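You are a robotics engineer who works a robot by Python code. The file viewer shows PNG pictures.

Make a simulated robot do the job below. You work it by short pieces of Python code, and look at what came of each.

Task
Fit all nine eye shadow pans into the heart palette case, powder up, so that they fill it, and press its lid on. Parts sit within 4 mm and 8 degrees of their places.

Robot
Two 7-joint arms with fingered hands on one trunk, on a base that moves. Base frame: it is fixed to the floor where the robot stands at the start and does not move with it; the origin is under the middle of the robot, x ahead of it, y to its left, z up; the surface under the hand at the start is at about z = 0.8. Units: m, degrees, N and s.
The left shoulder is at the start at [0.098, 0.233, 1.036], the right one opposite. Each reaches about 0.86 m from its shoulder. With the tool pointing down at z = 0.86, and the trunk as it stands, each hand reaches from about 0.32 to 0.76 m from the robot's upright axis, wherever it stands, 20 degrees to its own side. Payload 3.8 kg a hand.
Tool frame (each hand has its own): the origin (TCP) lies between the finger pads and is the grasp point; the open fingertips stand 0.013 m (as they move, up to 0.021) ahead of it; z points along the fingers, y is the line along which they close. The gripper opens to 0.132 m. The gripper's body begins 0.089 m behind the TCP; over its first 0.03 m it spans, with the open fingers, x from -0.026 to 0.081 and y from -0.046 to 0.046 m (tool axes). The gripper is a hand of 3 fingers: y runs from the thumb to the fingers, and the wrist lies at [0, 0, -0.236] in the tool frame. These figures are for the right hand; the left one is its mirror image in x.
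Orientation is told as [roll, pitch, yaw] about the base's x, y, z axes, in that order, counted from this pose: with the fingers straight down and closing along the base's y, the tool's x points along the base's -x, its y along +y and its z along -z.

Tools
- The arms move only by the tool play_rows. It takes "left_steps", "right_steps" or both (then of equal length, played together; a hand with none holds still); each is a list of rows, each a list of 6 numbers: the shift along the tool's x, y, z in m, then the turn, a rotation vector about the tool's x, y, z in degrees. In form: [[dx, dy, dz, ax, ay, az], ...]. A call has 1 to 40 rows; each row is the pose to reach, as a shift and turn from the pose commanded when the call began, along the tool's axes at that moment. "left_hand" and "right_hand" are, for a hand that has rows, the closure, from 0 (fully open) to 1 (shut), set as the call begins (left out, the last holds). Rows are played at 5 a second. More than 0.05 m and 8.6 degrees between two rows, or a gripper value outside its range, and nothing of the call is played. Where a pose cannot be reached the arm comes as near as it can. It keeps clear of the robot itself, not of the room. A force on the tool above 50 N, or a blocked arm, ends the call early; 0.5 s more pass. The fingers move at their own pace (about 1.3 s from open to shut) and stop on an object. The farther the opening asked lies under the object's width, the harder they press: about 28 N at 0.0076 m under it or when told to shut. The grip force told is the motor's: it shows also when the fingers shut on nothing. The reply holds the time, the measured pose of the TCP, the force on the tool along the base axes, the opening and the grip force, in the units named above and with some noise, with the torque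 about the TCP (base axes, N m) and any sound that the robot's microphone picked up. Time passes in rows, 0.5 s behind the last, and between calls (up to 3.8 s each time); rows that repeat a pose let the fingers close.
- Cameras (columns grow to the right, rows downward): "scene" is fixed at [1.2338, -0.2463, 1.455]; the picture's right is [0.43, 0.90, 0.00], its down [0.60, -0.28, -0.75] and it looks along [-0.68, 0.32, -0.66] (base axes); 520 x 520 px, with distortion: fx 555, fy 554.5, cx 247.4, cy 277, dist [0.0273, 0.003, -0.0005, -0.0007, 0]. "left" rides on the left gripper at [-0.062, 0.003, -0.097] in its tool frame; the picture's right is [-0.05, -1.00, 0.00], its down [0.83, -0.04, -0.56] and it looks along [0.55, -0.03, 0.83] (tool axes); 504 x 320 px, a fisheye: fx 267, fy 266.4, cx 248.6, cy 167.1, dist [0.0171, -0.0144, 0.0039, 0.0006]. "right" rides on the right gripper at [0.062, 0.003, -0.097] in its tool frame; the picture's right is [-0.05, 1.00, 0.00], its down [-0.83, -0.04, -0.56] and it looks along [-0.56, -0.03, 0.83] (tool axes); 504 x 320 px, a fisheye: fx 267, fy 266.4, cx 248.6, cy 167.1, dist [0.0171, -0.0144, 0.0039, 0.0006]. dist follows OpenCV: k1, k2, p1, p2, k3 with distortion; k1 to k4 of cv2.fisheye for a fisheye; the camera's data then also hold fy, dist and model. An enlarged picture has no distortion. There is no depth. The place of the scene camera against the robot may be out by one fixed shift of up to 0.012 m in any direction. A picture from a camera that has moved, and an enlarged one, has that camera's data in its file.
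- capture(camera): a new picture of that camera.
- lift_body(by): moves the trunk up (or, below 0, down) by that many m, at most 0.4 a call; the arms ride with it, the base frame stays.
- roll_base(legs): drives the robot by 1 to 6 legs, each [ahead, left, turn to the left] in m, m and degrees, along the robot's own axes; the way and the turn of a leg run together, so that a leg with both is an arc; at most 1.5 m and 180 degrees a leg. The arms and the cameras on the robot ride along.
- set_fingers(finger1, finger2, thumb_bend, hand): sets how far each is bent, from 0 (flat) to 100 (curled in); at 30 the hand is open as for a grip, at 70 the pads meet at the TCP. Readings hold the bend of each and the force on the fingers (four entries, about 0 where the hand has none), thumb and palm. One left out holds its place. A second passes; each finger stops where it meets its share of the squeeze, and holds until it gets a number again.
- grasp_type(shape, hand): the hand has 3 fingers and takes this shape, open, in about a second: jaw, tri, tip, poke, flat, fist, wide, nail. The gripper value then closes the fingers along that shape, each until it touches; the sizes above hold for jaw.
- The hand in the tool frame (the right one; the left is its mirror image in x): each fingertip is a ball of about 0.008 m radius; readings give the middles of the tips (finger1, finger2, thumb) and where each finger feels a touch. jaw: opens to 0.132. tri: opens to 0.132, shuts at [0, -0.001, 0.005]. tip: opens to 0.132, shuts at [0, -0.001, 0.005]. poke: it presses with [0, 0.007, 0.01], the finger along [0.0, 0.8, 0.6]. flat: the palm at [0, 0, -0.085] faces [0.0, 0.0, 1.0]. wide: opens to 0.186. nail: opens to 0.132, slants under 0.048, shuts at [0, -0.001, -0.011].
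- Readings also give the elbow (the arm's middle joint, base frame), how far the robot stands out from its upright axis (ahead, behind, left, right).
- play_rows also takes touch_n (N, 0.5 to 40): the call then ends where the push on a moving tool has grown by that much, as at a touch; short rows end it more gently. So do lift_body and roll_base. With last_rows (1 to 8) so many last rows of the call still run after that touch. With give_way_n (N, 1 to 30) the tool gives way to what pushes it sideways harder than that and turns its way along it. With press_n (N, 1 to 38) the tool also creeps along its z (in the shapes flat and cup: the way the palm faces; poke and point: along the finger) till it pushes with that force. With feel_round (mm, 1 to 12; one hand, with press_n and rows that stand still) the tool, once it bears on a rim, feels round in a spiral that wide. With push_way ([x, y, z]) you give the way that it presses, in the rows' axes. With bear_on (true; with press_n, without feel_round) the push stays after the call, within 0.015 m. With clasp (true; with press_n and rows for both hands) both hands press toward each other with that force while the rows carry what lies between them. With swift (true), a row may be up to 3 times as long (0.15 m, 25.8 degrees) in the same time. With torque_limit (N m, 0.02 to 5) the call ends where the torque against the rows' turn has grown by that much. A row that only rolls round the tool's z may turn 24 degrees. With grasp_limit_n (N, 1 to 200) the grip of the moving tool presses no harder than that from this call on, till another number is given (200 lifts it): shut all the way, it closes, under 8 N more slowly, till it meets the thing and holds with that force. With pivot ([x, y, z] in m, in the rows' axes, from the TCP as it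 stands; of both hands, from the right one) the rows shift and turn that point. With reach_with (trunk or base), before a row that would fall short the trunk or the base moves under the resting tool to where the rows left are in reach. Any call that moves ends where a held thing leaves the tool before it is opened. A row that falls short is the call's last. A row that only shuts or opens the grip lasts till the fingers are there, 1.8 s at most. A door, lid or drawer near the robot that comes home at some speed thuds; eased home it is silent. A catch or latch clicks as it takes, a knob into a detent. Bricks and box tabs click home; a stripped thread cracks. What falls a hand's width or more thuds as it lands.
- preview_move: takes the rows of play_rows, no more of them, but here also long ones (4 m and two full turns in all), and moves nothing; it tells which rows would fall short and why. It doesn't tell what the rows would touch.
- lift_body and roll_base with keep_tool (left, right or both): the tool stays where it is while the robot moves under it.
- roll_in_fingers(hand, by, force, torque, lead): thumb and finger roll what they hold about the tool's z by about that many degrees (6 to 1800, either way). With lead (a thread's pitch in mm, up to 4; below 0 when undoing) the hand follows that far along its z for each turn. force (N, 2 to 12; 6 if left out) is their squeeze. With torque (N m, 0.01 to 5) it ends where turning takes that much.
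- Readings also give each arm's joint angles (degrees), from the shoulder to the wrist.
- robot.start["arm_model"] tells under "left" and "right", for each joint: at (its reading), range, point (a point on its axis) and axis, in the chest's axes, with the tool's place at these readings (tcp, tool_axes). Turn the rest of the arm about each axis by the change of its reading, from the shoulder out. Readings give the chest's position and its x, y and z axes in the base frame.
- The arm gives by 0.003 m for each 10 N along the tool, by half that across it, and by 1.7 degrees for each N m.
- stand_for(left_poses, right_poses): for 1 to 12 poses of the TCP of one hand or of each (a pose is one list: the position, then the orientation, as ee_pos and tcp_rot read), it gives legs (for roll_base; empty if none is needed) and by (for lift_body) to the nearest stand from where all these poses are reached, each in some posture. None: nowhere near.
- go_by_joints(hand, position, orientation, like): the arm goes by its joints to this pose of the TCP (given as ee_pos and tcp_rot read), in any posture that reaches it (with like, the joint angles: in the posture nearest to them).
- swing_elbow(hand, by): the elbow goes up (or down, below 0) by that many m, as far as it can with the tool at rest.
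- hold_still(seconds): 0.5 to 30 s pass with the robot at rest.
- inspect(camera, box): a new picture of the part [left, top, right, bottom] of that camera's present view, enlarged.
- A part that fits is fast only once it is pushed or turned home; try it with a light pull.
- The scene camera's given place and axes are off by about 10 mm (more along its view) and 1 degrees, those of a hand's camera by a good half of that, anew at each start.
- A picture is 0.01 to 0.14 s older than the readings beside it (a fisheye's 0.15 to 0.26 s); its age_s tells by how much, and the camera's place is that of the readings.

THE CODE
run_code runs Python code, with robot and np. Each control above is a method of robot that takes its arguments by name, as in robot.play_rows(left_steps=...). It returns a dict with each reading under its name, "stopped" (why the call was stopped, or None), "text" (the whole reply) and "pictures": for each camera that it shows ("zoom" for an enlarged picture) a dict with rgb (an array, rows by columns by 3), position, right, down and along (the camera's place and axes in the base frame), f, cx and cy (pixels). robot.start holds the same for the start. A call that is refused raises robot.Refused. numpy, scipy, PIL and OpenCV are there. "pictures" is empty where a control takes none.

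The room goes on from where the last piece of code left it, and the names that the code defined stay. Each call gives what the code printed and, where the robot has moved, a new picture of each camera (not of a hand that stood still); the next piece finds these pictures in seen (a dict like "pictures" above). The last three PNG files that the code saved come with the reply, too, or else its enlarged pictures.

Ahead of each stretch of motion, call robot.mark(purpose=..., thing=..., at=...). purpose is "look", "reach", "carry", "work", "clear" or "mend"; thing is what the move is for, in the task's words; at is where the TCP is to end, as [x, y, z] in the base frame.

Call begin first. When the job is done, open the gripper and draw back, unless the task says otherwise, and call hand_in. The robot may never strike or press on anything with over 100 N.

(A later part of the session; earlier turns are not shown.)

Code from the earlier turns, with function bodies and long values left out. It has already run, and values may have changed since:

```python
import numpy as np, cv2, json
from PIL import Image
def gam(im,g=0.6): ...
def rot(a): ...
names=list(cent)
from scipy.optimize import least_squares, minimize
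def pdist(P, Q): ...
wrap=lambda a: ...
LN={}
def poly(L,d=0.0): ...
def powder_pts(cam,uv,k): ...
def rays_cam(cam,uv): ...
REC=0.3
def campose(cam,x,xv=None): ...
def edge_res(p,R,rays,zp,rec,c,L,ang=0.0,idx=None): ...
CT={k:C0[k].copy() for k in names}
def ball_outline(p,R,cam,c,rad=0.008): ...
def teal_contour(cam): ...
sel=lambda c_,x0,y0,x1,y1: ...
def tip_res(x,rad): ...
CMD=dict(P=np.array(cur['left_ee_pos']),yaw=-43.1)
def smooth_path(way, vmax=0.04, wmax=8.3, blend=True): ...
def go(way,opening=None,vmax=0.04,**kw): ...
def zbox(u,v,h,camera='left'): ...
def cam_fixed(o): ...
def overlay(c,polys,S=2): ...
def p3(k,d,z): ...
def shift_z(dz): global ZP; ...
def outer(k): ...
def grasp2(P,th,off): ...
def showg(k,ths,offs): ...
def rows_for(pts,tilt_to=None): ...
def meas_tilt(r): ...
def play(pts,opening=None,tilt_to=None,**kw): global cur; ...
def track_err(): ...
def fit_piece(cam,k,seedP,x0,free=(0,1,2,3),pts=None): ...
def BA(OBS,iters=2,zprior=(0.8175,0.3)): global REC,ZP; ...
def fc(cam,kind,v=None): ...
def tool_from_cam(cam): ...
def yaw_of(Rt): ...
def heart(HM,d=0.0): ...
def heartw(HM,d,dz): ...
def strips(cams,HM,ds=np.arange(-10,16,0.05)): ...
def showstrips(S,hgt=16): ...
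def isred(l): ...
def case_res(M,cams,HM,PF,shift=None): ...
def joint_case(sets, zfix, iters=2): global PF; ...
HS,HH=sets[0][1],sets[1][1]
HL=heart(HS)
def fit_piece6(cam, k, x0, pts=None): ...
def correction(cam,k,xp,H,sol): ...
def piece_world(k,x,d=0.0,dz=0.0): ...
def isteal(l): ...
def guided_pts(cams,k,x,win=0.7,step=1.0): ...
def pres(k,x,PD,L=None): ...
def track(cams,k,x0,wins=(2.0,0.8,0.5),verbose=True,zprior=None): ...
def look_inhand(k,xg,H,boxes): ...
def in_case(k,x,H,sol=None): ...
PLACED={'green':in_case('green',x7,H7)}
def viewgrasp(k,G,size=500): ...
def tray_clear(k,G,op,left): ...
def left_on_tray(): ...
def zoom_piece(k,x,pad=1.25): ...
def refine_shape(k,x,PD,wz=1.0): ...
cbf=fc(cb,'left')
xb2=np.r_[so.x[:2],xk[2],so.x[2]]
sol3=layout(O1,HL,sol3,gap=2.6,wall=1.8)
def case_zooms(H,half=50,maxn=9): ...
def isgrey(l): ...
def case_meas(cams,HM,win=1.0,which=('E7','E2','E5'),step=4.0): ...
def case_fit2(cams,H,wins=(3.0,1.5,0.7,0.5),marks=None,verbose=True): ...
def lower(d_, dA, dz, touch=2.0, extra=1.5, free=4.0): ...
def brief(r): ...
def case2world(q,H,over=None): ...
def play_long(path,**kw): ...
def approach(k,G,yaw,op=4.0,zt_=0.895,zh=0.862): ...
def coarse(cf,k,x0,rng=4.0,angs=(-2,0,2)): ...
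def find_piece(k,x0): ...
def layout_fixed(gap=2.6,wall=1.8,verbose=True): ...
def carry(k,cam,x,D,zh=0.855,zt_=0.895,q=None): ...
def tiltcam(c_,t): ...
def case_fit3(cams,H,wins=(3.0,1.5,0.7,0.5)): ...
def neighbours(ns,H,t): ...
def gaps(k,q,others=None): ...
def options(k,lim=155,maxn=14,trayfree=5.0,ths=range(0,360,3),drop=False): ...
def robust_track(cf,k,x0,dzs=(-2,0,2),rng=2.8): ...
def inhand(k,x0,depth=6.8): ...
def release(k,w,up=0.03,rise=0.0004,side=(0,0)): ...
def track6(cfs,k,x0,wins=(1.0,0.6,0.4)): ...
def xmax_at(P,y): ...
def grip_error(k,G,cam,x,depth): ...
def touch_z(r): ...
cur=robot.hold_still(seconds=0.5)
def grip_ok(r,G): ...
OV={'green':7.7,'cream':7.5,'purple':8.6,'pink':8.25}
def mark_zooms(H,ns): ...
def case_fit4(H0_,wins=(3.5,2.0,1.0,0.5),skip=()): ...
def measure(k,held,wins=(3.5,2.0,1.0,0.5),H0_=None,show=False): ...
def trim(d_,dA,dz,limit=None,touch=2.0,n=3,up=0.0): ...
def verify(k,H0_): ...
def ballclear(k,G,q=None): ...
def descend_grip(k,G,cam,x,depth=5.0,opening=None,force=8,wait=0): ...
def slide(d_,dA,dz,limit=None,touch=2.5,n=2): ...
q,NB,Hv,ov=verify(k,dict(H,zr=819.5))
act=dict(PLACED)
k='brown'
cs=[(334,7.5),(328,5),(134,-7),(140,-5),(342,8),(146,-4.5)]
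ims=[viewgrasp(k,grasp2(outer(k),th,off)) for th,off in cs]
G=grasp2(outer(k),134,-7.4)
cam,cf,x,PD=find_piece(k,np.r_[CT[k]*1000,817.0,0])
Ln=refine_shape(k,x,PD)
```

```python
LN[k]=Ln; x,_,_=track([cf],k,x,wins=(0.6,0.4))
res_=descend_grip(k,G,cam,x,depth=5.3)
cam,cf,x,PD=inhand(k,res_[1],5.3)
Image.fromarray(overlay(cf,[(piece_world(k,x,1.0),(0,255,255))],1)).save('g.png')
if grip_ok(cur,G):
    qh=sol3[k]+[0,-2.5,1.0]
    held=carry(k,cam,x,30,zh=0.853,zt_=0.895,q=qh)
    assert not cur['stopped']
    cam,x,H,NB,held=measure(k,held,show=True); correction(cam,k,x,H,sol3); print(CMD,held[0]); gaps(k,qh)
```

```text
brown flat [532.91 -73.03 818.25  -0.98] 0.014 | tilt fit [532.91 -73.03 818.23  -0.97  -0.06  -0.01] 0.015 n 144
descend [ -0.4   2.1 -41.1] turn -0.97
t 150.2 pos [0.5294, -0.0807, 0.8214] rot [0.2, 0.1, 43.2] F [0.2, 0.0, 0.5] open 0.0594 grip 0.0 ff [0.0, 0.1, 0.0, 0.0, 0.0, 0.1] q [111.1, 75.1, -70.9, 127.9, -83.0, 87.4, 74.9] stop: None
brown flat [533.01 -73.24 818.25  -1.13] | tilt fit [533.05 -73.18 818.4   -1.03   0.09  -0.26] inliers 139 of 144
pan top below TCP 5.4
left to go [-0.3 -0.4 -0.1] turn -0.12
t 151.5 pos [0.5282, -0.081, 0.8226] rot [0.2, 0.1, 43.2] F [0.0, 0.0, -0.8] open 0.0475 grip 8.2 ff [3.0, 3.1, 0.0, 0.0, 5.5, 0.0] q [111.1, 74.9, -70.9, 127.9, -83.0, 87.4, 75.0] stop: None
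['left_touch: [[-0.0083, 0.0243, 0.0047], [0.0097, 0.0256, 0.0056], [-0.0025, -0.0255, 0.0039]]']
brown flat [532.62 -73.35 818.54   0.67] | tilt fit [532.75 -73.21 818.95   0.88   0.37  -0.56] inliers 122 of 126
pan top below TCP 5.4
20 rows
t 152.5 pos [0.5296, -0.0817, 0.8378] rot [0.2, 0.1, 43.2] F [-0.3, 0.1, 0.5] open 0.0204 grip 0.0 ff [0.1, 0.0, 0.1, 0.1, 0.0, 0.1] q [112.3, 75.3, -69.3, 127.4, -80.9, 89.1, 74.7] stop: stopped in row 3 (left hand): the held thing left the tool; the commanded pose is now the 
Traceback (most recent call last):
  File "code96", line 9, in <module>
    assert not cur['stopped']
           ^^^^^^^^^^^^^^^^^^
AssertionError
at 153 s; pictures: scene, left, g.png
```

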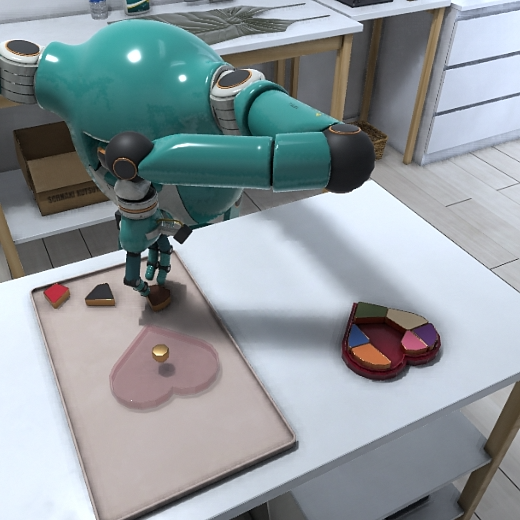

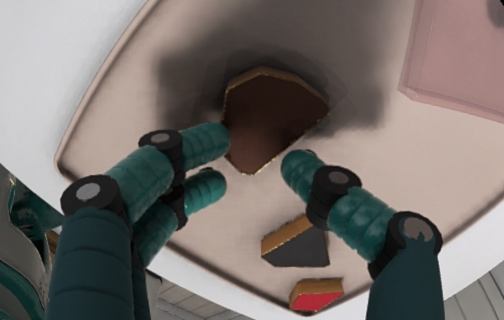

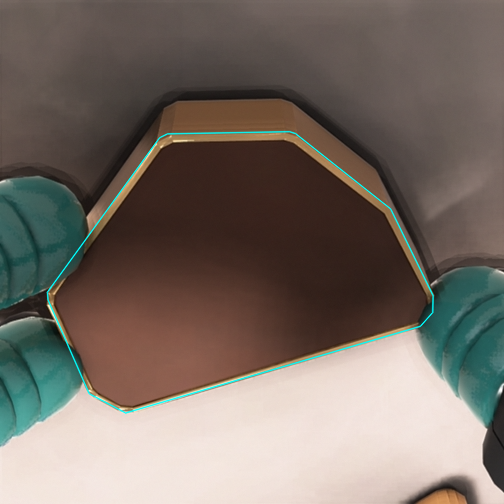

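```python
cam=zbox(275,122,72); cf=fc(cam,'left'); best=None
for ang in range(5,45,5):
    for dx,dy in ((0,0),(4,5),(6,8),(8,4),(2,9)):
        xx=coarse(cf,k,np.array([532.6+dx,-73.3+dy,818.3,ang]),3.2,(0,))
        try: xs,x6,PD=track([cf],k,xx,wins=(1.5,0.7,0.4),verbose=False)
        except Exception: continue
        n=(np.abs(pres(k,xs,PD))<0.07).sum()
        if best is None or n>best[0]: best=(n,xs,x6)
print(best)
x=best[1]
Image.fromarray(overlay(dict(cf,rgb=gam(cf['rgb'],0.7)),[(piece_world(k,x,1.0),(0,255,255))],1)).save('m.png')
def ballyv(P,xs,side,r=7.0):
    # first contact y of balls at lateral places xs, convex P
    e=np.roll(P,-1,0)-P; n=np.c_[e[:,1],-e[:,0]]/np.hypot(*e.T)[:,None]; a=P+r*n; b=a+e
    X=xs[:,None]; dv=r*r-(X-P[:,0])**2
    yv=np.where(dv>=0,side*P[:,1]+np.sqrt(np.maximum(dv,0)),-1e9).max(1)
    with np.errstate(all='ignore'): t=(X-a[:,0])/(b[:,0]-a[:,0])
    ye=np.where((t>=0)&(t<=1),side*(a[:,1]+t*(b[:,1]-a[:,1])),-1e9).max(1)
    return side*np.maximum(yv,ye)
THS=np.arange(0,360,1.0); OFFS=np.arange(-14,14.01,0.25)
def emap(k):
    P=outer(k); E=np.zeros((len(THS),len(OFFS))); DY=E.copy()
    for i,th in enumerate(THS):
        yv=np.array([np.cos(np.radians(th)),np.sin(np.radians(th))]); xv=np.array([yv[1],-yv[0]]); Q=np.c_[P@xv,P@yv]
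        y1=ballyv(Q,OFFS+11.8,1); y2=ballyv(Q,OFFS-12.6,1); yt=ballyv(Q,OFFS+0.2,-1)
        E[i]=np.where((y1>-1e8)&(y2>-1e8),(y1+y2)/2-yt,np.nan); DY[i]=y1-y2
    return E,DY
import matplotlib; matplotlib.use('Agg'); import matplotlib.pyplot as plt
EM={n:emap(n) for n in ('brown','black','red')}
fig,ax=plt.subplots(3,1,figsize=(18,12))
for a_,n in zip(ax,EM):
    E,DY=EM[n]; c_=a_.contourf(THS,OFFS,E.T,np.arange(40,72,0.5),cmap='nipy_spectral'); a_.contour(THS,OFFS,np.clip(DY.T,-20,20),[-3,0,3],colors='w',linewidths=[.5,1.2,.5]); a_.set_title(n); a_.set_xticks(range(0,361,10))
plt.tight_layout(); plt.savefig('c.png',dpi=90)
```

```text
(np.int64(95), array([543.98997559, -72.12356167, 818.28197975,  25.20667674]), array([544.02326837, -72.09057864, 818.428462  ,  25.18999596,   0.30223123,  -0.01541374]))
Traceback (most recent call last):
  File "code97", line 29, in <module>
    import matplotlib; matplotlib.use('Agg'); import matplotlib.pyplot as plt
    ^^^^^^^^^^^^^^^^^
ModuleNotFoundError: No module named 'matplotlib'
at 153 s; pictures: m.png
```

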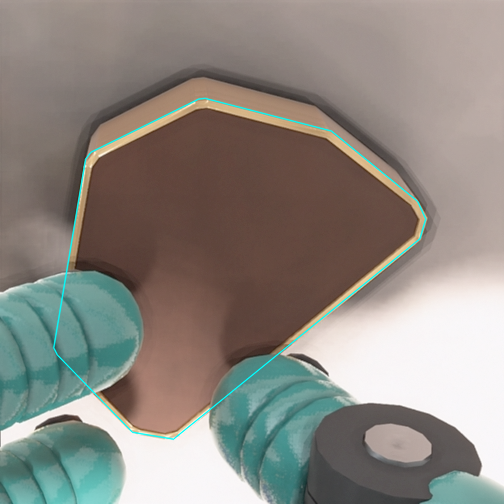

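```python
EM={n:emap(n) for n in ('brown','black','red')}
def drawE(n):
    E,DY=EM[n]; lo=np.nanmin(E); v=np.nan_to_num((E-lo)/22,nan=1)
    im=cv2.applyColorMap((np.clip(v,0,1)*255).astype(np.uint8).T[::-1],cv2.COLORMAP_TURBO)[...,::-1]
    im=cv2.resize(np.ascontiguousarray(im),None,fx=5,fy=3,interpolation=cv2.INTER_LINEAR)
    Eb=cv2.resize(np.nan_to_num(E,nan=0).T[::-1].copy(),None,fx=5,fy=3,interpolation=cv2.INTER_LINEAR); lv=np.floor(Eb*2)
    im[(lv!=np.roll(lv,1,0))|(lv!=np.roll(lv,1,1))]//=2
    Db=cv2.resize(np.clip(DY,-20,20).T[::-1].copy(),None,fx=5,fy=3,interpolation=cv2.INTER_LINEAR)
    im[np.abs(Db)<0.12]=255
    for th in range(0,360,20): cv2.putText(im,str(th),(th*5,330),0,0.5,(255,255,255),1); im[315:,th*5]=255
    for o in (-10,-5,0,5,10): cv2.putText(im,str(o),(2,int((14-o)*12)+5),0,0.5,(255,255,255),1)
    cv2.putText(im,n,(40,20),0,0.7,(255,255,255),2); return im
Image.fromarray(np.vstack([drawE(n) for n in EM])).save('c.png')
```

```text
at 153 s; pictures: c.png
```

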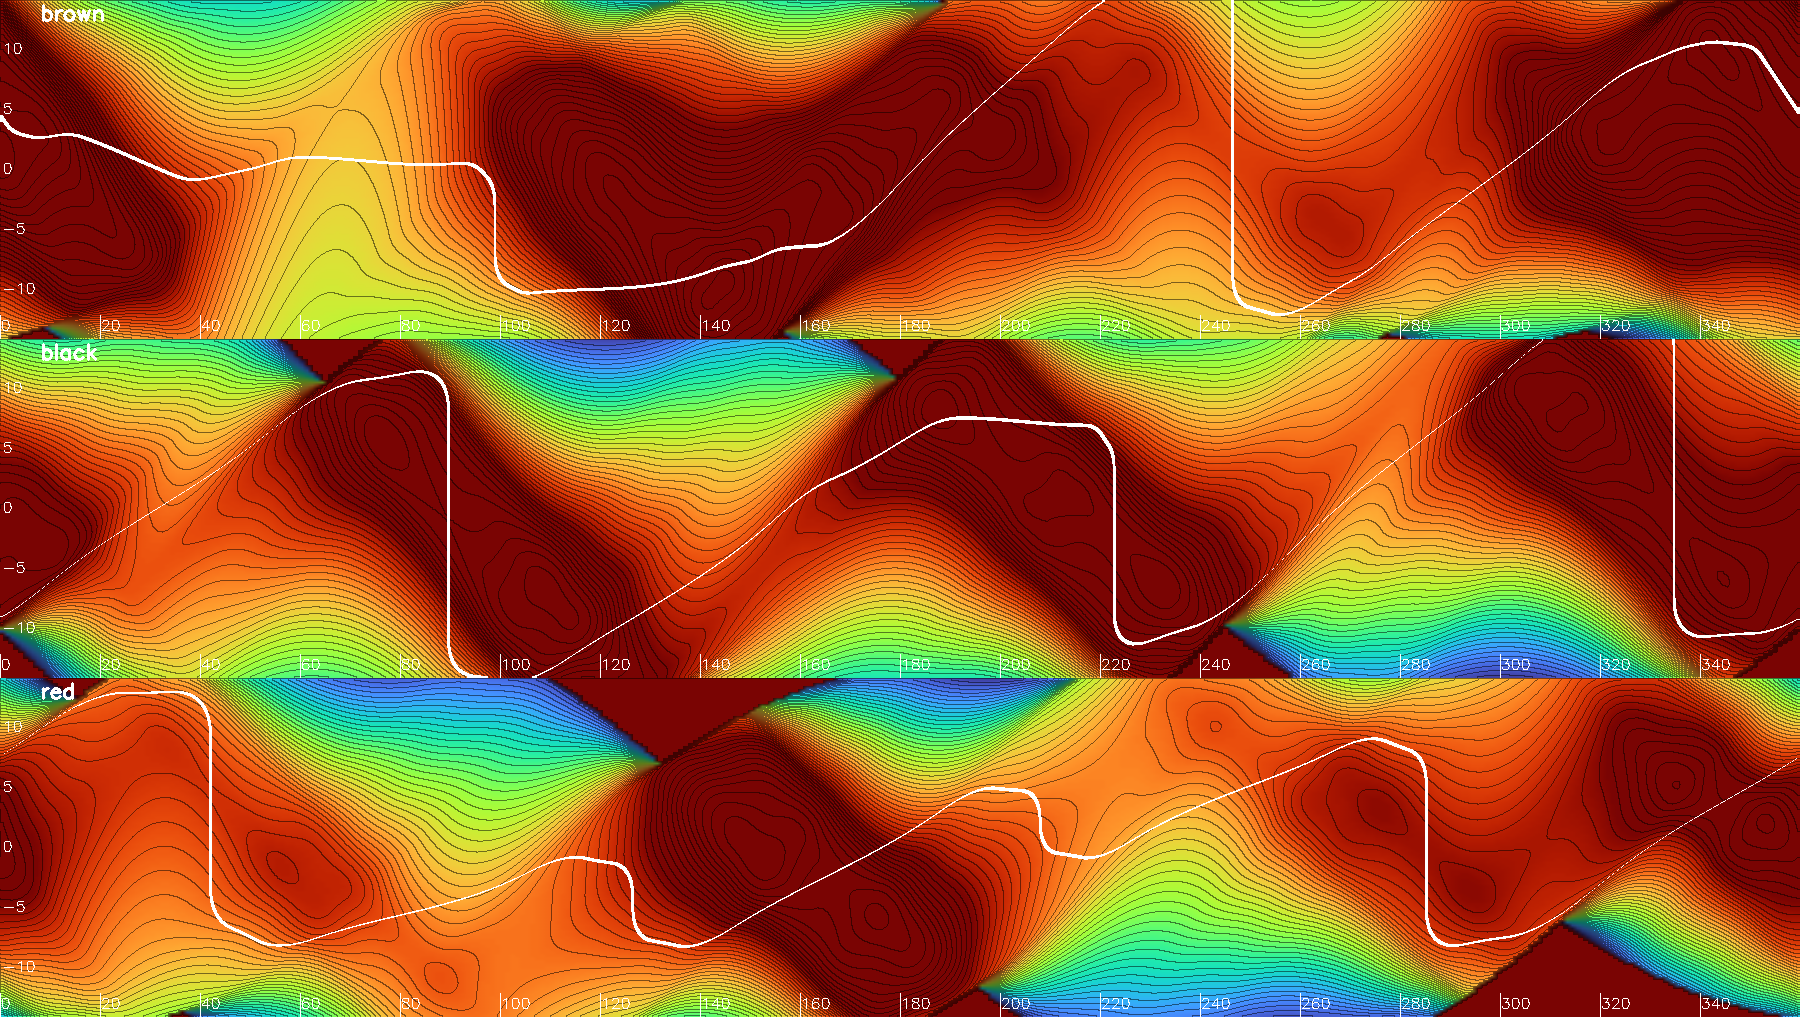

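```python
showg(k,(66,68,70,72),(-0.5,0.5,1.0,1.5))
G=grasp2(outer(k),69,0.9); print(G['ang'],G['dy'],G['w'],ballclear(k,G))
d,dA=grip_error(k,G,cam,x,6.0); print(d,dA)
p=CMD['P']+d; yw=CMD['yaw']+dA; z0=CMD['P'][2]
robot.mark(purpose='mend',thing='brown eye shadow pan',at=[float(v) for v in p])
path=smooth_path([(CMD['P'],CMD['yaw']),(np.r_[p[:2],z0+0.006],yw)],vmax=0.02)
play(path+[path[-1]]*2,opening=(G['w']+9)/1000,tilt_to=[0,0])
cam,cf,x,PD=find_piece(k,x)
res_=descend_grip(k,G,cam,x,depth=6.0)
cam,cf,x,PD=inhand(k,res_[1],6.0)
Image.fromarray(overlay(dict(cf,rgb=gam(cf['rgb'],0.8)),[(piece_world(k,x,1.0),(0,255,255))],1)).save('g.png')
```

```text
66 -0.5: dy 1.4 w 34.9 [ 20 -32   0] | 0.5: dy 0.4 w 35.1 [ 20 -32   0] | 1.0: dy -0.1 w 35.1 [ 20 -32   0] | 1.5: dy -0.6 w 35.2 [ 20 -32   0]
68 -0.5: dy 1.4 w 34.9 [ 22 -30  -2] | 0.5: dy 0.4 w 35.0 [ 22 -30  -2] | 1.0: dy -0.1 w 35.1 [ 22 -30  -2] | 1.5: dy -0.6 w 35.1 [ 22 -30  -2]
70 -0.5: dy 1.3 w 34.9 [ 24 -28  -4] | 0.5: dy 0.4 w 35.0 [ 24 -28  -4] | 1.0: dy -0.1 w 35.1 [ 24 -28  -4] | 1.5: dy -0.6 w 35.1 [ 24 -28  -4]
72 -0.5: dy 1.3 w 35.0 [ 26 -26  -6] | 0.5: dy 0.3 w 35.1 [ 26 -26  -6] | 1.0: dy -0.2 w 35.2 [ 26 -26  -6] | 1.5: dy -0.7 w 35.2 [ 26 -26  -6]
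[ 23. -29.  -3.] -0.007550945942373488 35.057103456885 {'pink': [-4.5, 10.9, 43.7], 'orange': [41.8, 40.6, -5.8]}
[ 0.01561001  0.00716673 -0.01496961] -38.754854520534025
t 155.2 pos [0.5441, -0.0747, 0.8432] rot [-0.1, 0.2, 4.5] F [0.8, 0.5, -1.0] open 0.0439 grip 0.0 ff [0.1, 0.1, 0.0, 0.1, 0.0, 0.1] q [112.0, 77.8, -68.0, 126.5, -80.0, 90.0, 32.8] stop: None
brown flat [544.45 -71.71 817.44  24.77] 0.049 | tilt fit [544.25 -71.68 817.1   25.    -0.53   0.19] 0.039 n 144
descend [  0.3   1.2 -20.8] turn -0.46
t 156.5 pos [0.544, -0.0728, 0.8216] rot [0.0, 0.1, 3.9] F [0.2, -0.7, 0.4] open 0.0439 grip 0.1 ff [0.0, 0.0, 0.0, 0.0, 0.0, 0.0] q [109.4, 77.7, -69.0, 127.5, -82.9, 88.1, 32.7] stop: None
brown flat [544.16 -71.14 816.45  25.18] | tilt fit [544.06 -71.12 816.31  25.29  -0.3    0.03] inliers 100 of 144
pan top below TCP 6.7
left to go [ 0.3 -1.1 -0.7] turn 0.26
t 157.8 pos [0.5441, -0.0727, 0.8217] rot [-0.1, 0.1, 3.9] F [0.6, 0.1, 0.3] open 0.0338 grip 6.5 ff [2.7, 2.1, 0.1, 0.0, 4.7, 0.0] q [109.4, 77.8, -69.0, 127.5, -83.0, 88.1, 32.7] stop: None
['left_touch: [[-0.0095, 0.0185, 0.0053], [0.0084, 0.0182, 0.0047], [0.0006, -0.018, 0.0051]]']
brown flat [544.03 -70.8  816.43  25.86] | tilt fit [544.01 -70.95 816.29  25.65   1.12   0.63] inliers 85 of 120
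pan top below TCP 6.8
at 158 s; pictures: scene, left, g.png
```

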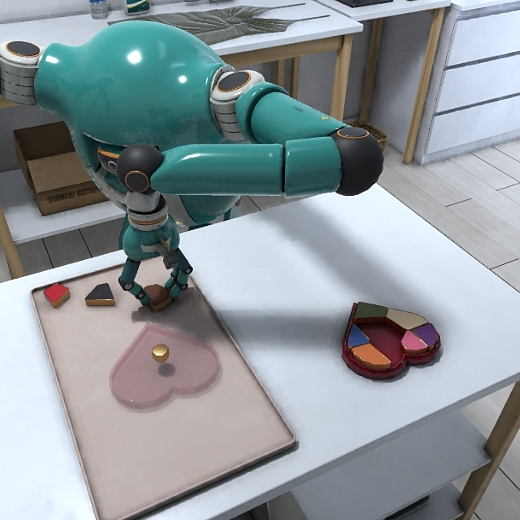

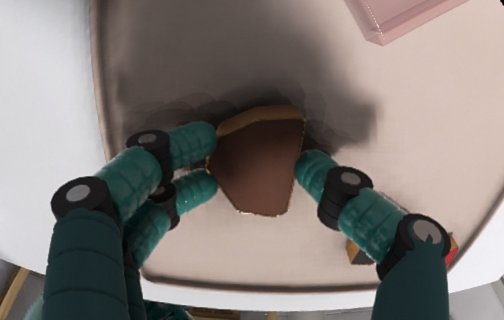

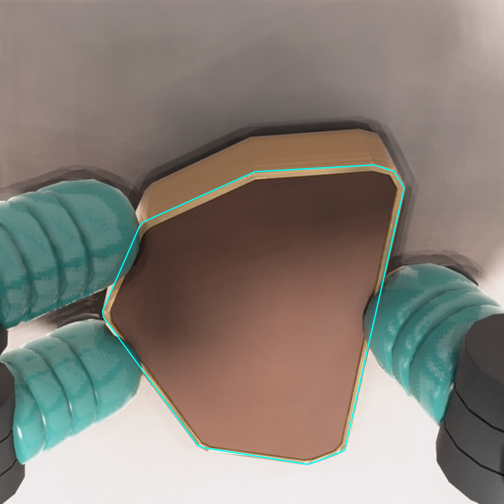

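```python
cur=robot.hold_still(seconds=0.5); brief(cur); print(touch_z(cur))
cam,cf,x,PD=inhand(k,x,6.8)
xa,_,PDa=track([cbf],k,xb2,wins=(0.8,0.5)); PD=guided_pts([cf],k,x,0.6,0.7); PDa=guided_pts([cbf],k,xa,0.6,0.7)
L=LN[k]; nL=L[:,:2].size; x0=np.r_[L[:,:2].ravel(),xa,x]
def f_(v):
    Lv=np.c_[v[:nL].reshape(-1,2),L[:,2]]
    return np.r_[pres(k,v[nL:nL+4],PDa,Lv),pres(k,v[nL+4:],PD,Lv),((v[:nL]-x0[:nL]).reshape(-1,2)*[0.03,0.1]).ravel(),(v[nL+2]-816.0)*2]
so=least_squares(f_,x0,loss='soft_l1',f_scale=0.05); print(np.median(np.abs(so.fun)),so.x[nL:].round(2)); Ln=np.c_[so.x[:nL].reshape(-1,2),L[:,2]]; print(pdist(poly(L),poly(Ln)).round(2))
LN[k]=Ln; cam,cf,x,PD=inhand(k,so.x[nL+4:],6.8)
act=dict(PLACED); PLACED['orange']=PLACED['orange']+[0,0,-0.9]; layout_fixed(wall=1.8); PLACED.update(act)
qh=sol3[k]+[0,-2.2,0.6]; gaps(k,qh); print(-pdist(HL,outer(k)@rot(qh[0]).T+qh[1:]).max())
if grip_ok(cur,G):
    held=carry(k,cam,x,4,zh=0.854,zt_=0.885,q=qh)
    assert not cur['stopped']
    cam,x,H,NB,held=measure(k,held,show=True); correction(cam,k,x,H,{k:qh}); print(CMD,held[0])
```

```text
t 158.3 pos [0.5441, -0.0727, 0.8217] rot [0.0, 0.1, 3.9] F [0.4, 0.3, -0.2] open 0.0336 grip 7.0 ff [2.7, 2.3, 0.1, 0.0, 5.1, 0.0] q [109.4, 77.7, -69.0, 127.5, -83.0, 88.1, 32.7] stop: None
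[0.0055 0.0053 0.0054]
brown flat [544.1  -70.22 817.05  25.81] | tilt fit [543.86 -70.4  816.56  25.55   0.67   1.08] inliers 92 of 118
pan top below TCP 6.2
brown flat [530.39 -72.66 816.58  -0.24] 0.024 | tilt fit [530.35 -72.77 816.78  -0.17  -0.23   0.24] 0.023 n 144
0.022828785264687568 [530.43 -72.39 816.    -0.06 543.85 -70.27 816.79  26.  ]
[-0.    0.09  0.34  0.13  0.14  0.21  0.34  0.31  0.07  0.14  0.1   0.19]
brown flat [543.85 -70.27 816.79  25.98] | tilt fit [543.74 -70.31 816.58  25.92   0.03   0.26] inliers 111 of 116
pan top below TCP 6.5
{'black-red': 0.95, 'black-brown': 1.38, 'black-blue': 1.06, 'black-green': 1.25, 'brown-red': 0.99, 'brown-orange': 1.03, 'brown-pink': 1.04, 'blue-brown': 1.37, 'cream-red': 0.78, 'green-red': 2.73, 'pink-red': 0.64} {'red': 19.94, 'black': -0.62, 'brown': 0.08}
   gaps {'pink': 0.95, 'orange': 1.0, 'blue': 0.06}
1.9321042948562093
19 rows
t 162.2 pos [0.8189, 0.2062, 0.8528] rot [-0.1, -0.1, 10.0] F [0.5, -0.4, -0.5] open 0.0322 grip 7.8 ff [3.5, 2.9, 0.0, 0.0, 6.4, 0.0] q [92.2, 115.3, -70.9, 89.6, -71.1, 81.9, -38.3] stop: None
case [769.48 223.92   0.57 817.25  -0.07   0.08] sd [0.1  0.22 0.06 0.09 0.08 0.05] n 39 segs [3, 4, 6, 7, 8, 9, 10, 11, 13, 14, 15] {'green': (57, [-0.01, 0.41, -0.07]), 'purple': (39, [0.02, -0.36, -0.27]), 'cream': (27, [-0.37, 0.07, 0.11]), 'pink': (31, [-0.01, 0.62, -0.11]), 'orange': (14, [0.04, 0.76, -0.43]), 'blue': (12, [-0.16, 1.11, 0.07])}
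moved in the hand [-0.39 -0.31 -1.13 -0.02]
brown flat [815.28 208.69 846.49  31.89] 0.034 | tilt fit [815.39 208.74 846.72  31.96   0.14  -0.24] 0.024 n 113
brown in case [ 31.31  45.65 -15.69] error: turn 0.40 [-2.49  1.12] top over rim 29.24 wall gap 1.79
   gaps {'pink': 0.57, 'orange': 2.12, 'blue': -0.74}
shift [ 0.29 -0.53] turn -0.40 pan top over rim 29.2
{'P': array([0.81922777, 0.20624414, 0.854     ]), 'yaw': 9.919181129046947, 'tilt': array([0., 0.])} [0.81684436 0.20834715 0.85390199]
at 162 s; pictures: scene, left, m.png
```

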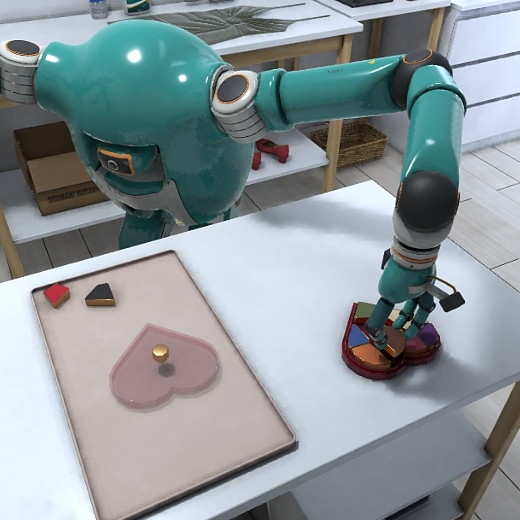

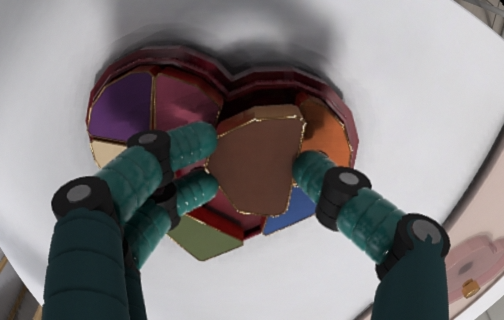

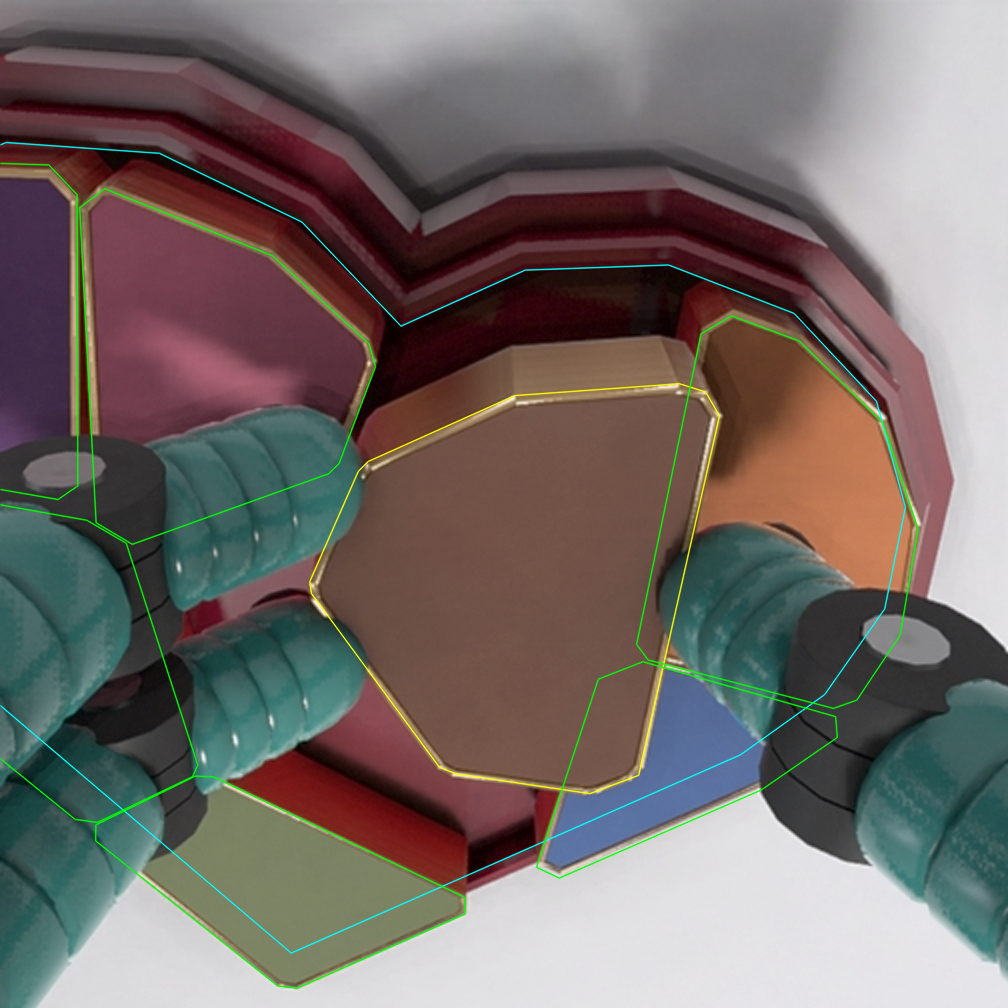

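```python
LN_old={n:LN[n].copy() for n in names}
Bz={'green':0.55,'cream':0.3,'purple':1.4,'pink':1.05,'blue':1.0,'orange':0.8,'brown':0.9,'black':1.0,'red':1.0}
for n in names: LN[n][:,1]*=1+Bz[n]/133
OVER=7.2; OV={}
PLACED['green']=np.array([PLACED['green'][0],-32.2,2.25]); PLACED['pink']=np.array([PLACED['pink'][0],53.0,22.7])
held=(held[0],held[1],np.r_[held[2][:3]+(held[2][:3]-fc(cam,'left')['position']*1000)*Bz[k]/133,held[2][3]])
for it in range(2):
    cam,x,H,NB,held=measure(k,held,H0_=H,wins=(1.5,0.7,0.5),show=True)
    for n in NB: PLACED[n]=NB[n]
# the scene camera's view of the placed pans
SZ=[fc(zbox(u,v,36,'scene'),'scene') for u,v in((368,320),(415,325),(368,355),(415,355))]
HSn,Msn=case_fit2(SZ,dict(HS),(2.0,1.0,0.5),marks={})
HSn,Msn=case_fit2(SZ,dict(HSn),(1.0,0.5),marks={})
def scene_pans(SZ,HSn,ns):
    out={}
    for n in ns:
        xg=case2world(PLACED[n],HSn)
        try:
            xs,_,PD=track(SZ,n,xg,wins=(1.2,0.7,0.5),verbose=False,zprior=xg[2])
            j=edge_res(PD[0,0]-xs[:3]/1000,np.eye(3),PD[:,1],0.0,REC,np.zeros(2),LN[n],xs[3]); good=np.abs(j[0])<0.12
            out[n]=np.r_[wrap(xs[3]-HSn['a']),rot(HSn['a']).T@(xs[:2]-[HSn['x'],HSn['y']])]
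            print('  ',n,out[n].round(2),'noted',PLACED[n].round(2),'over %.2f'%(xs[2]-HSn['zr']),good.sum(),len(set(j[1][good])))
        except Exception as e: print(n,'not seen')
    return out
SP=scene_pans(SZ,HSn,list(PLACED))
```

```text
case [769.54 223.93   0.59 817.24  -0.05   0.04] sd [0.1  0.21 0.04 0.09 0.08 0.05] n 55 segs [3, 4, 6, 7, 8, 9, 10, 11, 13, 14, 15] {'green': (57, [0.03, -0.04, -0.06]), 'purple': (26, [-0.17, -0.95, 0.28]), 'cream': (30, [-0.06, -0.05, 0.1]), 'pink': (33, [-0.06, -0.13, -0.01]), 'orange': (14, [0.24, 0.5, -0.69])}
moved in the hand [-0.    0.    0.    0.01]
brown flat [814.92 208.6  845.78  31.87] 0.034 | tilt fit [815.05 208.67 846.08  31.97   0.08  -0.33] 0.023 n 115
brown in case [ 31.28  45.22 -15.8 ] error: turn 0.37 [-2.92  1.01] top over rim 28.54 wall gap 2.08
   gaps {'pink': 0.61, 'orange': 2.03, 'blue': -0.61}
case [769.54 223.87   0.59 817.25  -0.08   0.05] sd [0.1  0.2  0.04 0.09 0.07 0.05] n 54 segs [3, 4, 6, 7, 8, 9, 10, 11, 13, 14, 15] {'green': (57, [-0.01, 0.0, 0.01]), 'purple': (41, [0.18, -0.07, 0.05]), 'cream': (26, [-0.43, -0.12, 0.13]), 'pink': (33, [-0.01, -0.0, 0.01]), 'orange': (14, [1.48, 0.36, -0.59])}
moved in the hand [ 0.  0.  0. -0.]
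brown flat [814.91 208.56 845.79  31.87] 0.034 | tilt fit [815.02 208.61 846.03  31.95   0.13  -0.26] 0.026 n 115
brown in case [ 31.28  45.22 -15.77] error: turn 0.36 [-2.92  1.03] top over rim 28.54 wall gap 2.06
   gaps {'pink': 0.59, 'orange': 1.93, 'blue': -0.59}
case {'x': 769.47, 'y': 222.36, 'a': 0.78, 'zr': 815.79} sd [0.13 0.13 0.04 0.2 ] {'E7': (51, -0.01, 0.02), 'E5': (63, 0.0, 0.03), 'E8': (12, -0.01, 0.03)} segs [0, 1, 2, 3, 4, 5, 6, 7, 9, 10, 11, 12, 13, 14] {}
case {'x': 769.48, 'y': 222.35, 'a': 0.78, 'zr': 815.8} sd [0.13 0.13 0.04 0.2 ] {'E7': (50, -0.01, 0.02), 'E5': (63, 0.0, 0.03), 'E8': (12, -0.01, 0.03)} segs [0, 1, 2, 3, 4, 5, 6, 7, 9, 10, 11, 12, 13, 14] {}
   green [-99.64 -32.14   2.37] noted [-99.67 -32.23   2.2 ] over 7.20 63 4
   purple [-170.09   45.68   50.55] noted [-170.28   46.19   50.2 ] over 7.20 104 4
   cream [145.67   4.72  41.97] noted [145.14   5.32  43.79] over 7.20 6 3
   pink [65.28 52.33 22.81] noted [65.39 52.86 22.71] over 7.20 103 4
   orange [168.5   36.18 -48.21] noted [169.9   42.62 -55.12] over -1.40 164 6
   blue [-168.12   -1.78  -45.32] noted [-167.99    4.77  -51.37] over -2.13 233 7
at 162 s; pictures: m.png
```

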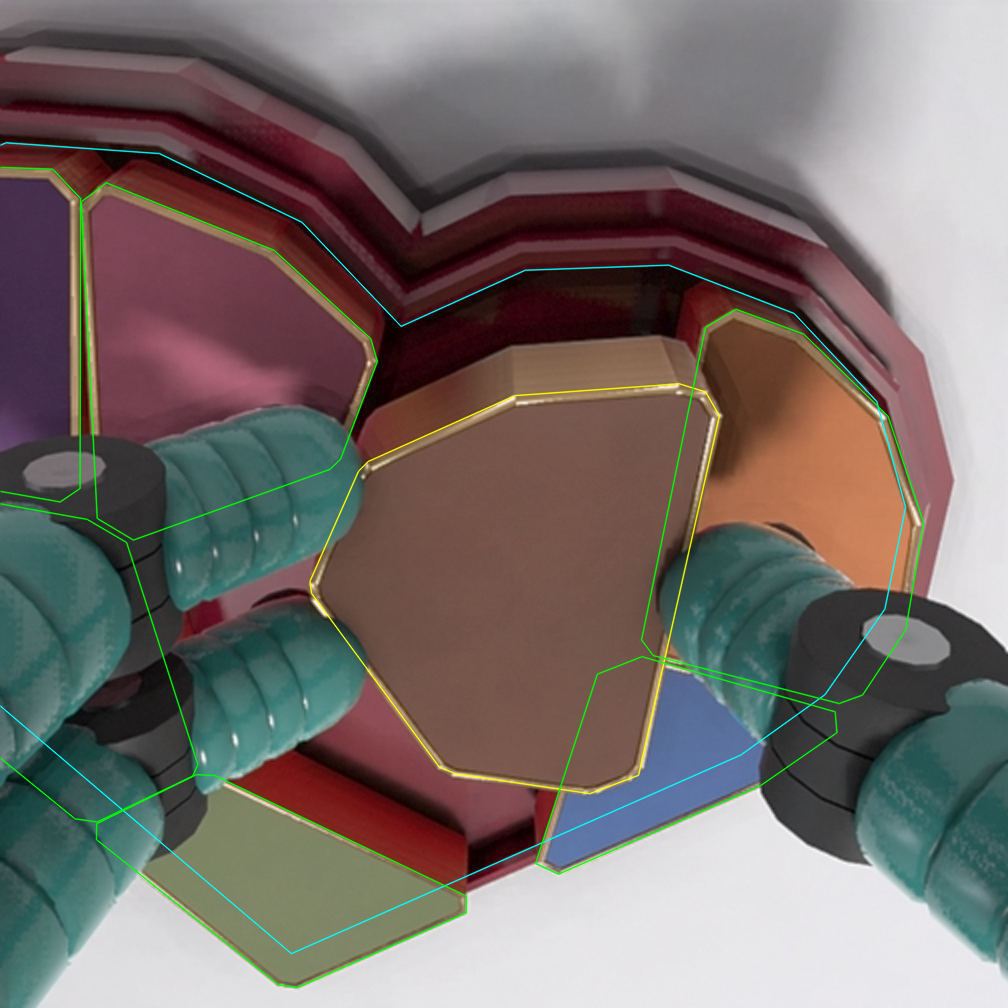

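```python
PLACED['orange']=np.array([168.2,42.1,-54.0])
def trackz(cams,k,x0,wins=(1.2,0.7,0.5)):
    x=np.array(x0[:4],float)
    for w in wins:
        PD=guided_pts(cams,k,x,w); xi=x[[0,1,3]].copy()
        f_=lambda v:np.r_[pres(k,np.r_[v[:2],x[2],v[2]],PD),(v-xi)*0.02]
        so=least_squares(f_,xi,loss='soft_l1',f_scale=0.1); so=least_squares(f_,so.x,loss='cauchy',f_scale=0.08); x[[0,1,3]]=so.x
    return x,PD
def scene_pans(SZ,HSn,ns,Q=None):
    out={}; Q=Q or PLACED
    for n in ns:
        xg=case2world(Q[n],HSn)
        try:
            xs,PD=trackz(SZ,n,xg)
            j=edge_res(PD[0,0]-xs[:3]/1000,np.eye(3),PD[:,1],0.0,REC,np.zeros(2),LN[n],xs[3]); good=np.abs(j[0])<0.15
            out[n]=np.r_[wrap(xs[3]-HSn['a']),rot(HSn['a']).T@(xs[:2]-[HSn['x'],HSn['y']])]
            print('  ',n,out[n].round(2),'noted',Q[n].round(2),'good',good.sum(),'of',len(PD),'edges',len(set(j[1][good])),'wall %.2f'%-pdist(HL,outer(n)@rot(out[n][0]).T+out[n][1:]).max())
        except Exception as e: print(n,'not seen',e)
    return out
SP=scene_pans(SZ,HSn,list(PLACED))
ims=[overlay(dict(c_,rgb=gam(c_['rgb'],0.75)),[(piece_world(n,case2world(SP[n],HSn),1.0),(0,255,255)) for n in SP],2) for c_ in SZ[2:]]
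Image.fromarray(np.hstack(ims)).save('m.png')
```

```text
green [-99.66 -32.15   2.37] noted [-99.67 -32.23   2.2 ] good 63 of 86 edges 4 wall 0.04
   purple [-170.06   45.68   50.54] noted [-170.28   46.19   50.2 ] good 107 of 125 edges 5 wall -0.12
   cream [145.59   4.    41.27] noted [145.14   5.32  43.79] good 5 of 16 edges 3 wall 1.08
   pink [65.26 52.33 22.82] noted [65.39 52.86 22.71] good 110 of 131 edges 4 wall 1.62
   orange [168.3   42.14 -53.66] noted [168.2  42.1 -54. ] good 97 of 227 edges 5 wall 0.10
   blue [-167.96    5.39  -51.64] noted [-167.99    4.77  -51.37] good 168 of 184 edges 4 wall 0.26
at 162 s; pictures: none, as the robot has not moved
```

```python
for n in ('green','purple','pink','orange','blue'): PLACED[n]=(PLACED[n]+SP[n])/2
def best_spot(k,q0,wallw=1.0,Q=None):
    Q=Q or PLACED; O=outer(k); Wl={n:outer(n)@rot(q_[0]).T+q_[1:] for n,q_ in Q.items() if n!=k}
    def gs(q):
        A=O@rot(q[0]).T+q[1:]
        return np.array([min(pdist(A,B).min(),pdist(B,A).min()) for B in Wl.values()]+[-pdist(HL,A).max()*wallw])
    so=minimize(lambda q:np.log(np.exp(-gs(q)*6).sum()),q0,method='Nelder-Mead',options=dict(initial_simplex=np.array(q0)+np.vstack([np.zeros(3),np.eye(3)*0.7]),xatol=0.01,fatol=1e-3))
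    print('best',so.x.round(2),dict(zip(list(Wl)+['wall'],gs(so.x).round(2).tolist()))); return so.x
qb=best_spot(k,qh)
d_,dA,hgt=correction(cam,k,x,H,{k:qb})
lower(d_,dA,hgt-21.5,extra=0.0)
cam,x,H,NB,held=measure(k,held,wins=(2.5,1.5,0.7,0.5),H0_=H,show=True); correction(cam,k,x,H,{k:qb}); gaps(k,in_case(k,x,H))
```

```text
best [ 31.12  47.21 -16.2 ] {'green': 39.82, 'purple': 31.48, 'cream': 29.34, 'pink': 0.55, 'orange': 0.71, 'blue': 0.52, 'wall': 0.62}
shift [ 2.   -0.41] turn -0.15 pan top over rim 28.5
t 164.0 pos [0.8224, 0.208, 0.8472] rot [-0.1, -0.1, 10.1] F [0.4, 0.4, -0.7] open 0.0322 grip 8.2 ff [3.6, 2.9, 0.0, 0.0, 6.3, 0.0] q [91.6, 114.7, -71.3, 88.8, -71.2, 80.9, -38.8] stop: None
went down 5.6 of 7.0 ['left_touch: [[-0.0086, 0.0184, 0.0052], [0.0086, 0.0179, 0.0045], [0.0, -0.018, 0.0053]]']
case [770.63 223.5    0.64 817.06   0.02   0.2 ] sd [0.08 0.17 0.04 0.09 0.06 0.04] n 49 segs [0, 3, 4, 6, 7, 8, 9, 10, 11, 13, 14, 15] {'green': (60, [-0.03, -0.05, -0.08]), 'purple': (32, [-0.07, 0.21, -0.22]), 'cream': (16, [0.07, -0.05, -0.08]), 'blue': (38, [-0.08, 0.0, -0.16])}
moved in the hand [-0.12 -0.07 -0.19 -0.05]
brown flat [819.45 208.47 838.66  31.97] 0.035 | tilt fit [819.57 208.52 838.92  32.03   0.2   -0.24] 0.023 n 114
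brown in case [ 31.33  48.65 -15.58] error: turn 0.41 [0.52 1.23] top over rim 21.61 wall gap -0.99
   gaps {'pink': -0.35, 'orange': 1.15, 'blue': 2.11}
shift [-1.43 -0.65] turn -0.21 pan top over rim 21.6
brown in case [ 31.33  48.65 -15.58] error: turn 0.41 [0.52 1.23] top over rim 21.61 wall gap -0.99
   gaps {'pink': -0.35, 'orange': 1.15, 'blue': 2.01}
at 164 s; pictures: scene, left, m.png
```

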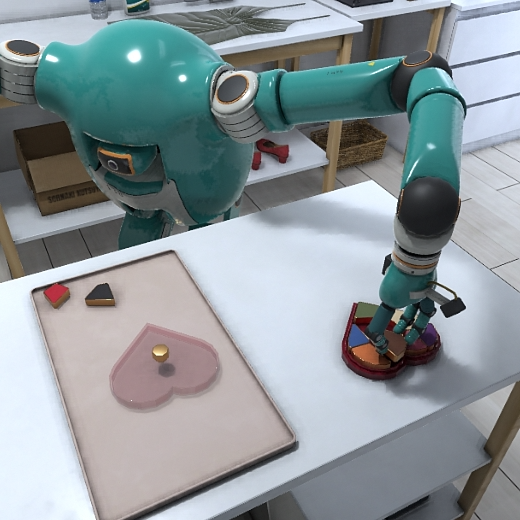

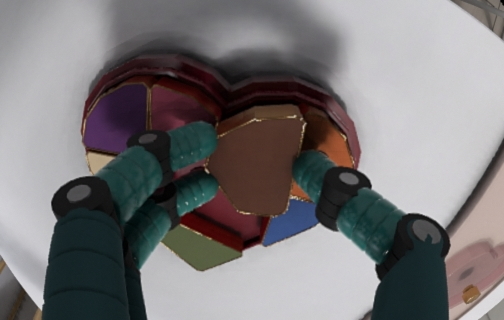

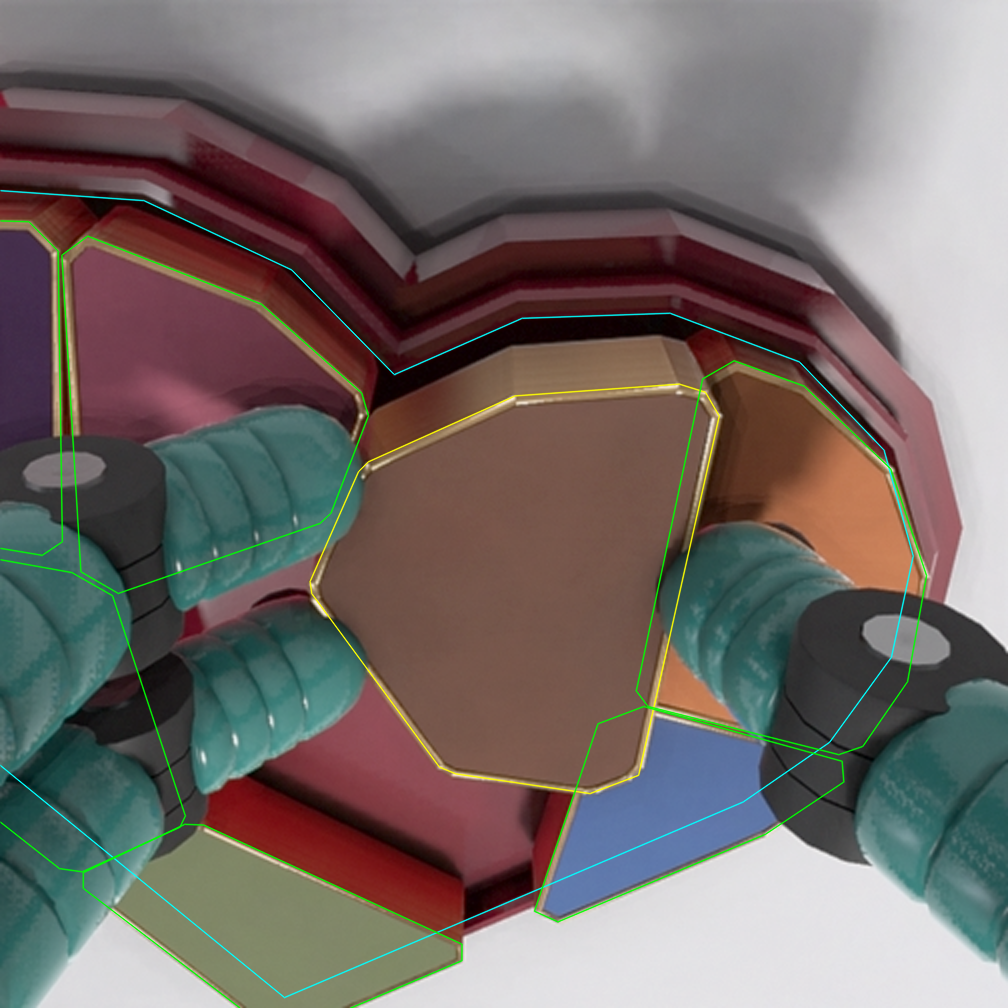

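```python
trim(np.array([-0.00145,-0.00065]),-0.2,5.2,touch=2.0,n=3)
cam,x,H,NB,held=measure(k,held,wins=(2.5,1.5,0.7,0.5),H0_=H,show=True); correction(cam,k,x,H,{k:qb});
```

```text
t 166.6 pos [0.8207, 0.2071, 0.8409] rot [-0.1, -0.1, 9.7] F [0.0, -0.8, 0.2] open 0.0322 grip 8.4 ff [3.4, 3.0, 0.0, 0.0, 6.3, 0.1] q [91.0, 114.7, -71.7, 89.4, -71.1, 79.9, -39.1] stop: None
['left_mean force: [-0.42, -0.02, -0.1]', 'left_touch: [[-0.0086, 0.0186, 0.0051], [0.0081, 0.0186, 0.0053], [0.0, -0.0179, 0.0047]]']
case [771.61 223.01   0.69 818.05   0.04   0.08] sd [0.07 0.16 0.04 0.08 0.06 0.04] n 45 segs [0, 3, 4, 6, 7, 8, 9, 10, 11, 13, 14, 15] {'green': (63, [-0.08, -0.07, -0.07]), 'purple': (33, [0.07, 0.22, -0.24]), 'orange': (15, [-1.24, -0.26, -0.11]), 'blue': (42, [-0.1, -0.04, -0.11])}
moved in the hand [0.08 0.05 0.17 0.05]
brown flat [819.07 207.96 834.4   31.47] 0.028 | tilt fit [819.12 207.96 834.49  31.49   0.17  -0.07] 0.028 n 114
brown in case [ 30.78  47.28 -15.63] error: turn -0.13 [-0.86  1.18] top over rim 16.35 wall gap 0.41
   gaps {'pink': -0.06, 'orange': 1.29, 'blue': 1.04}
shift [-0.05 -0.56] turn 0.34 pan top over rim 16.3
at 167 s; pictures: scene, left, m.png
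```

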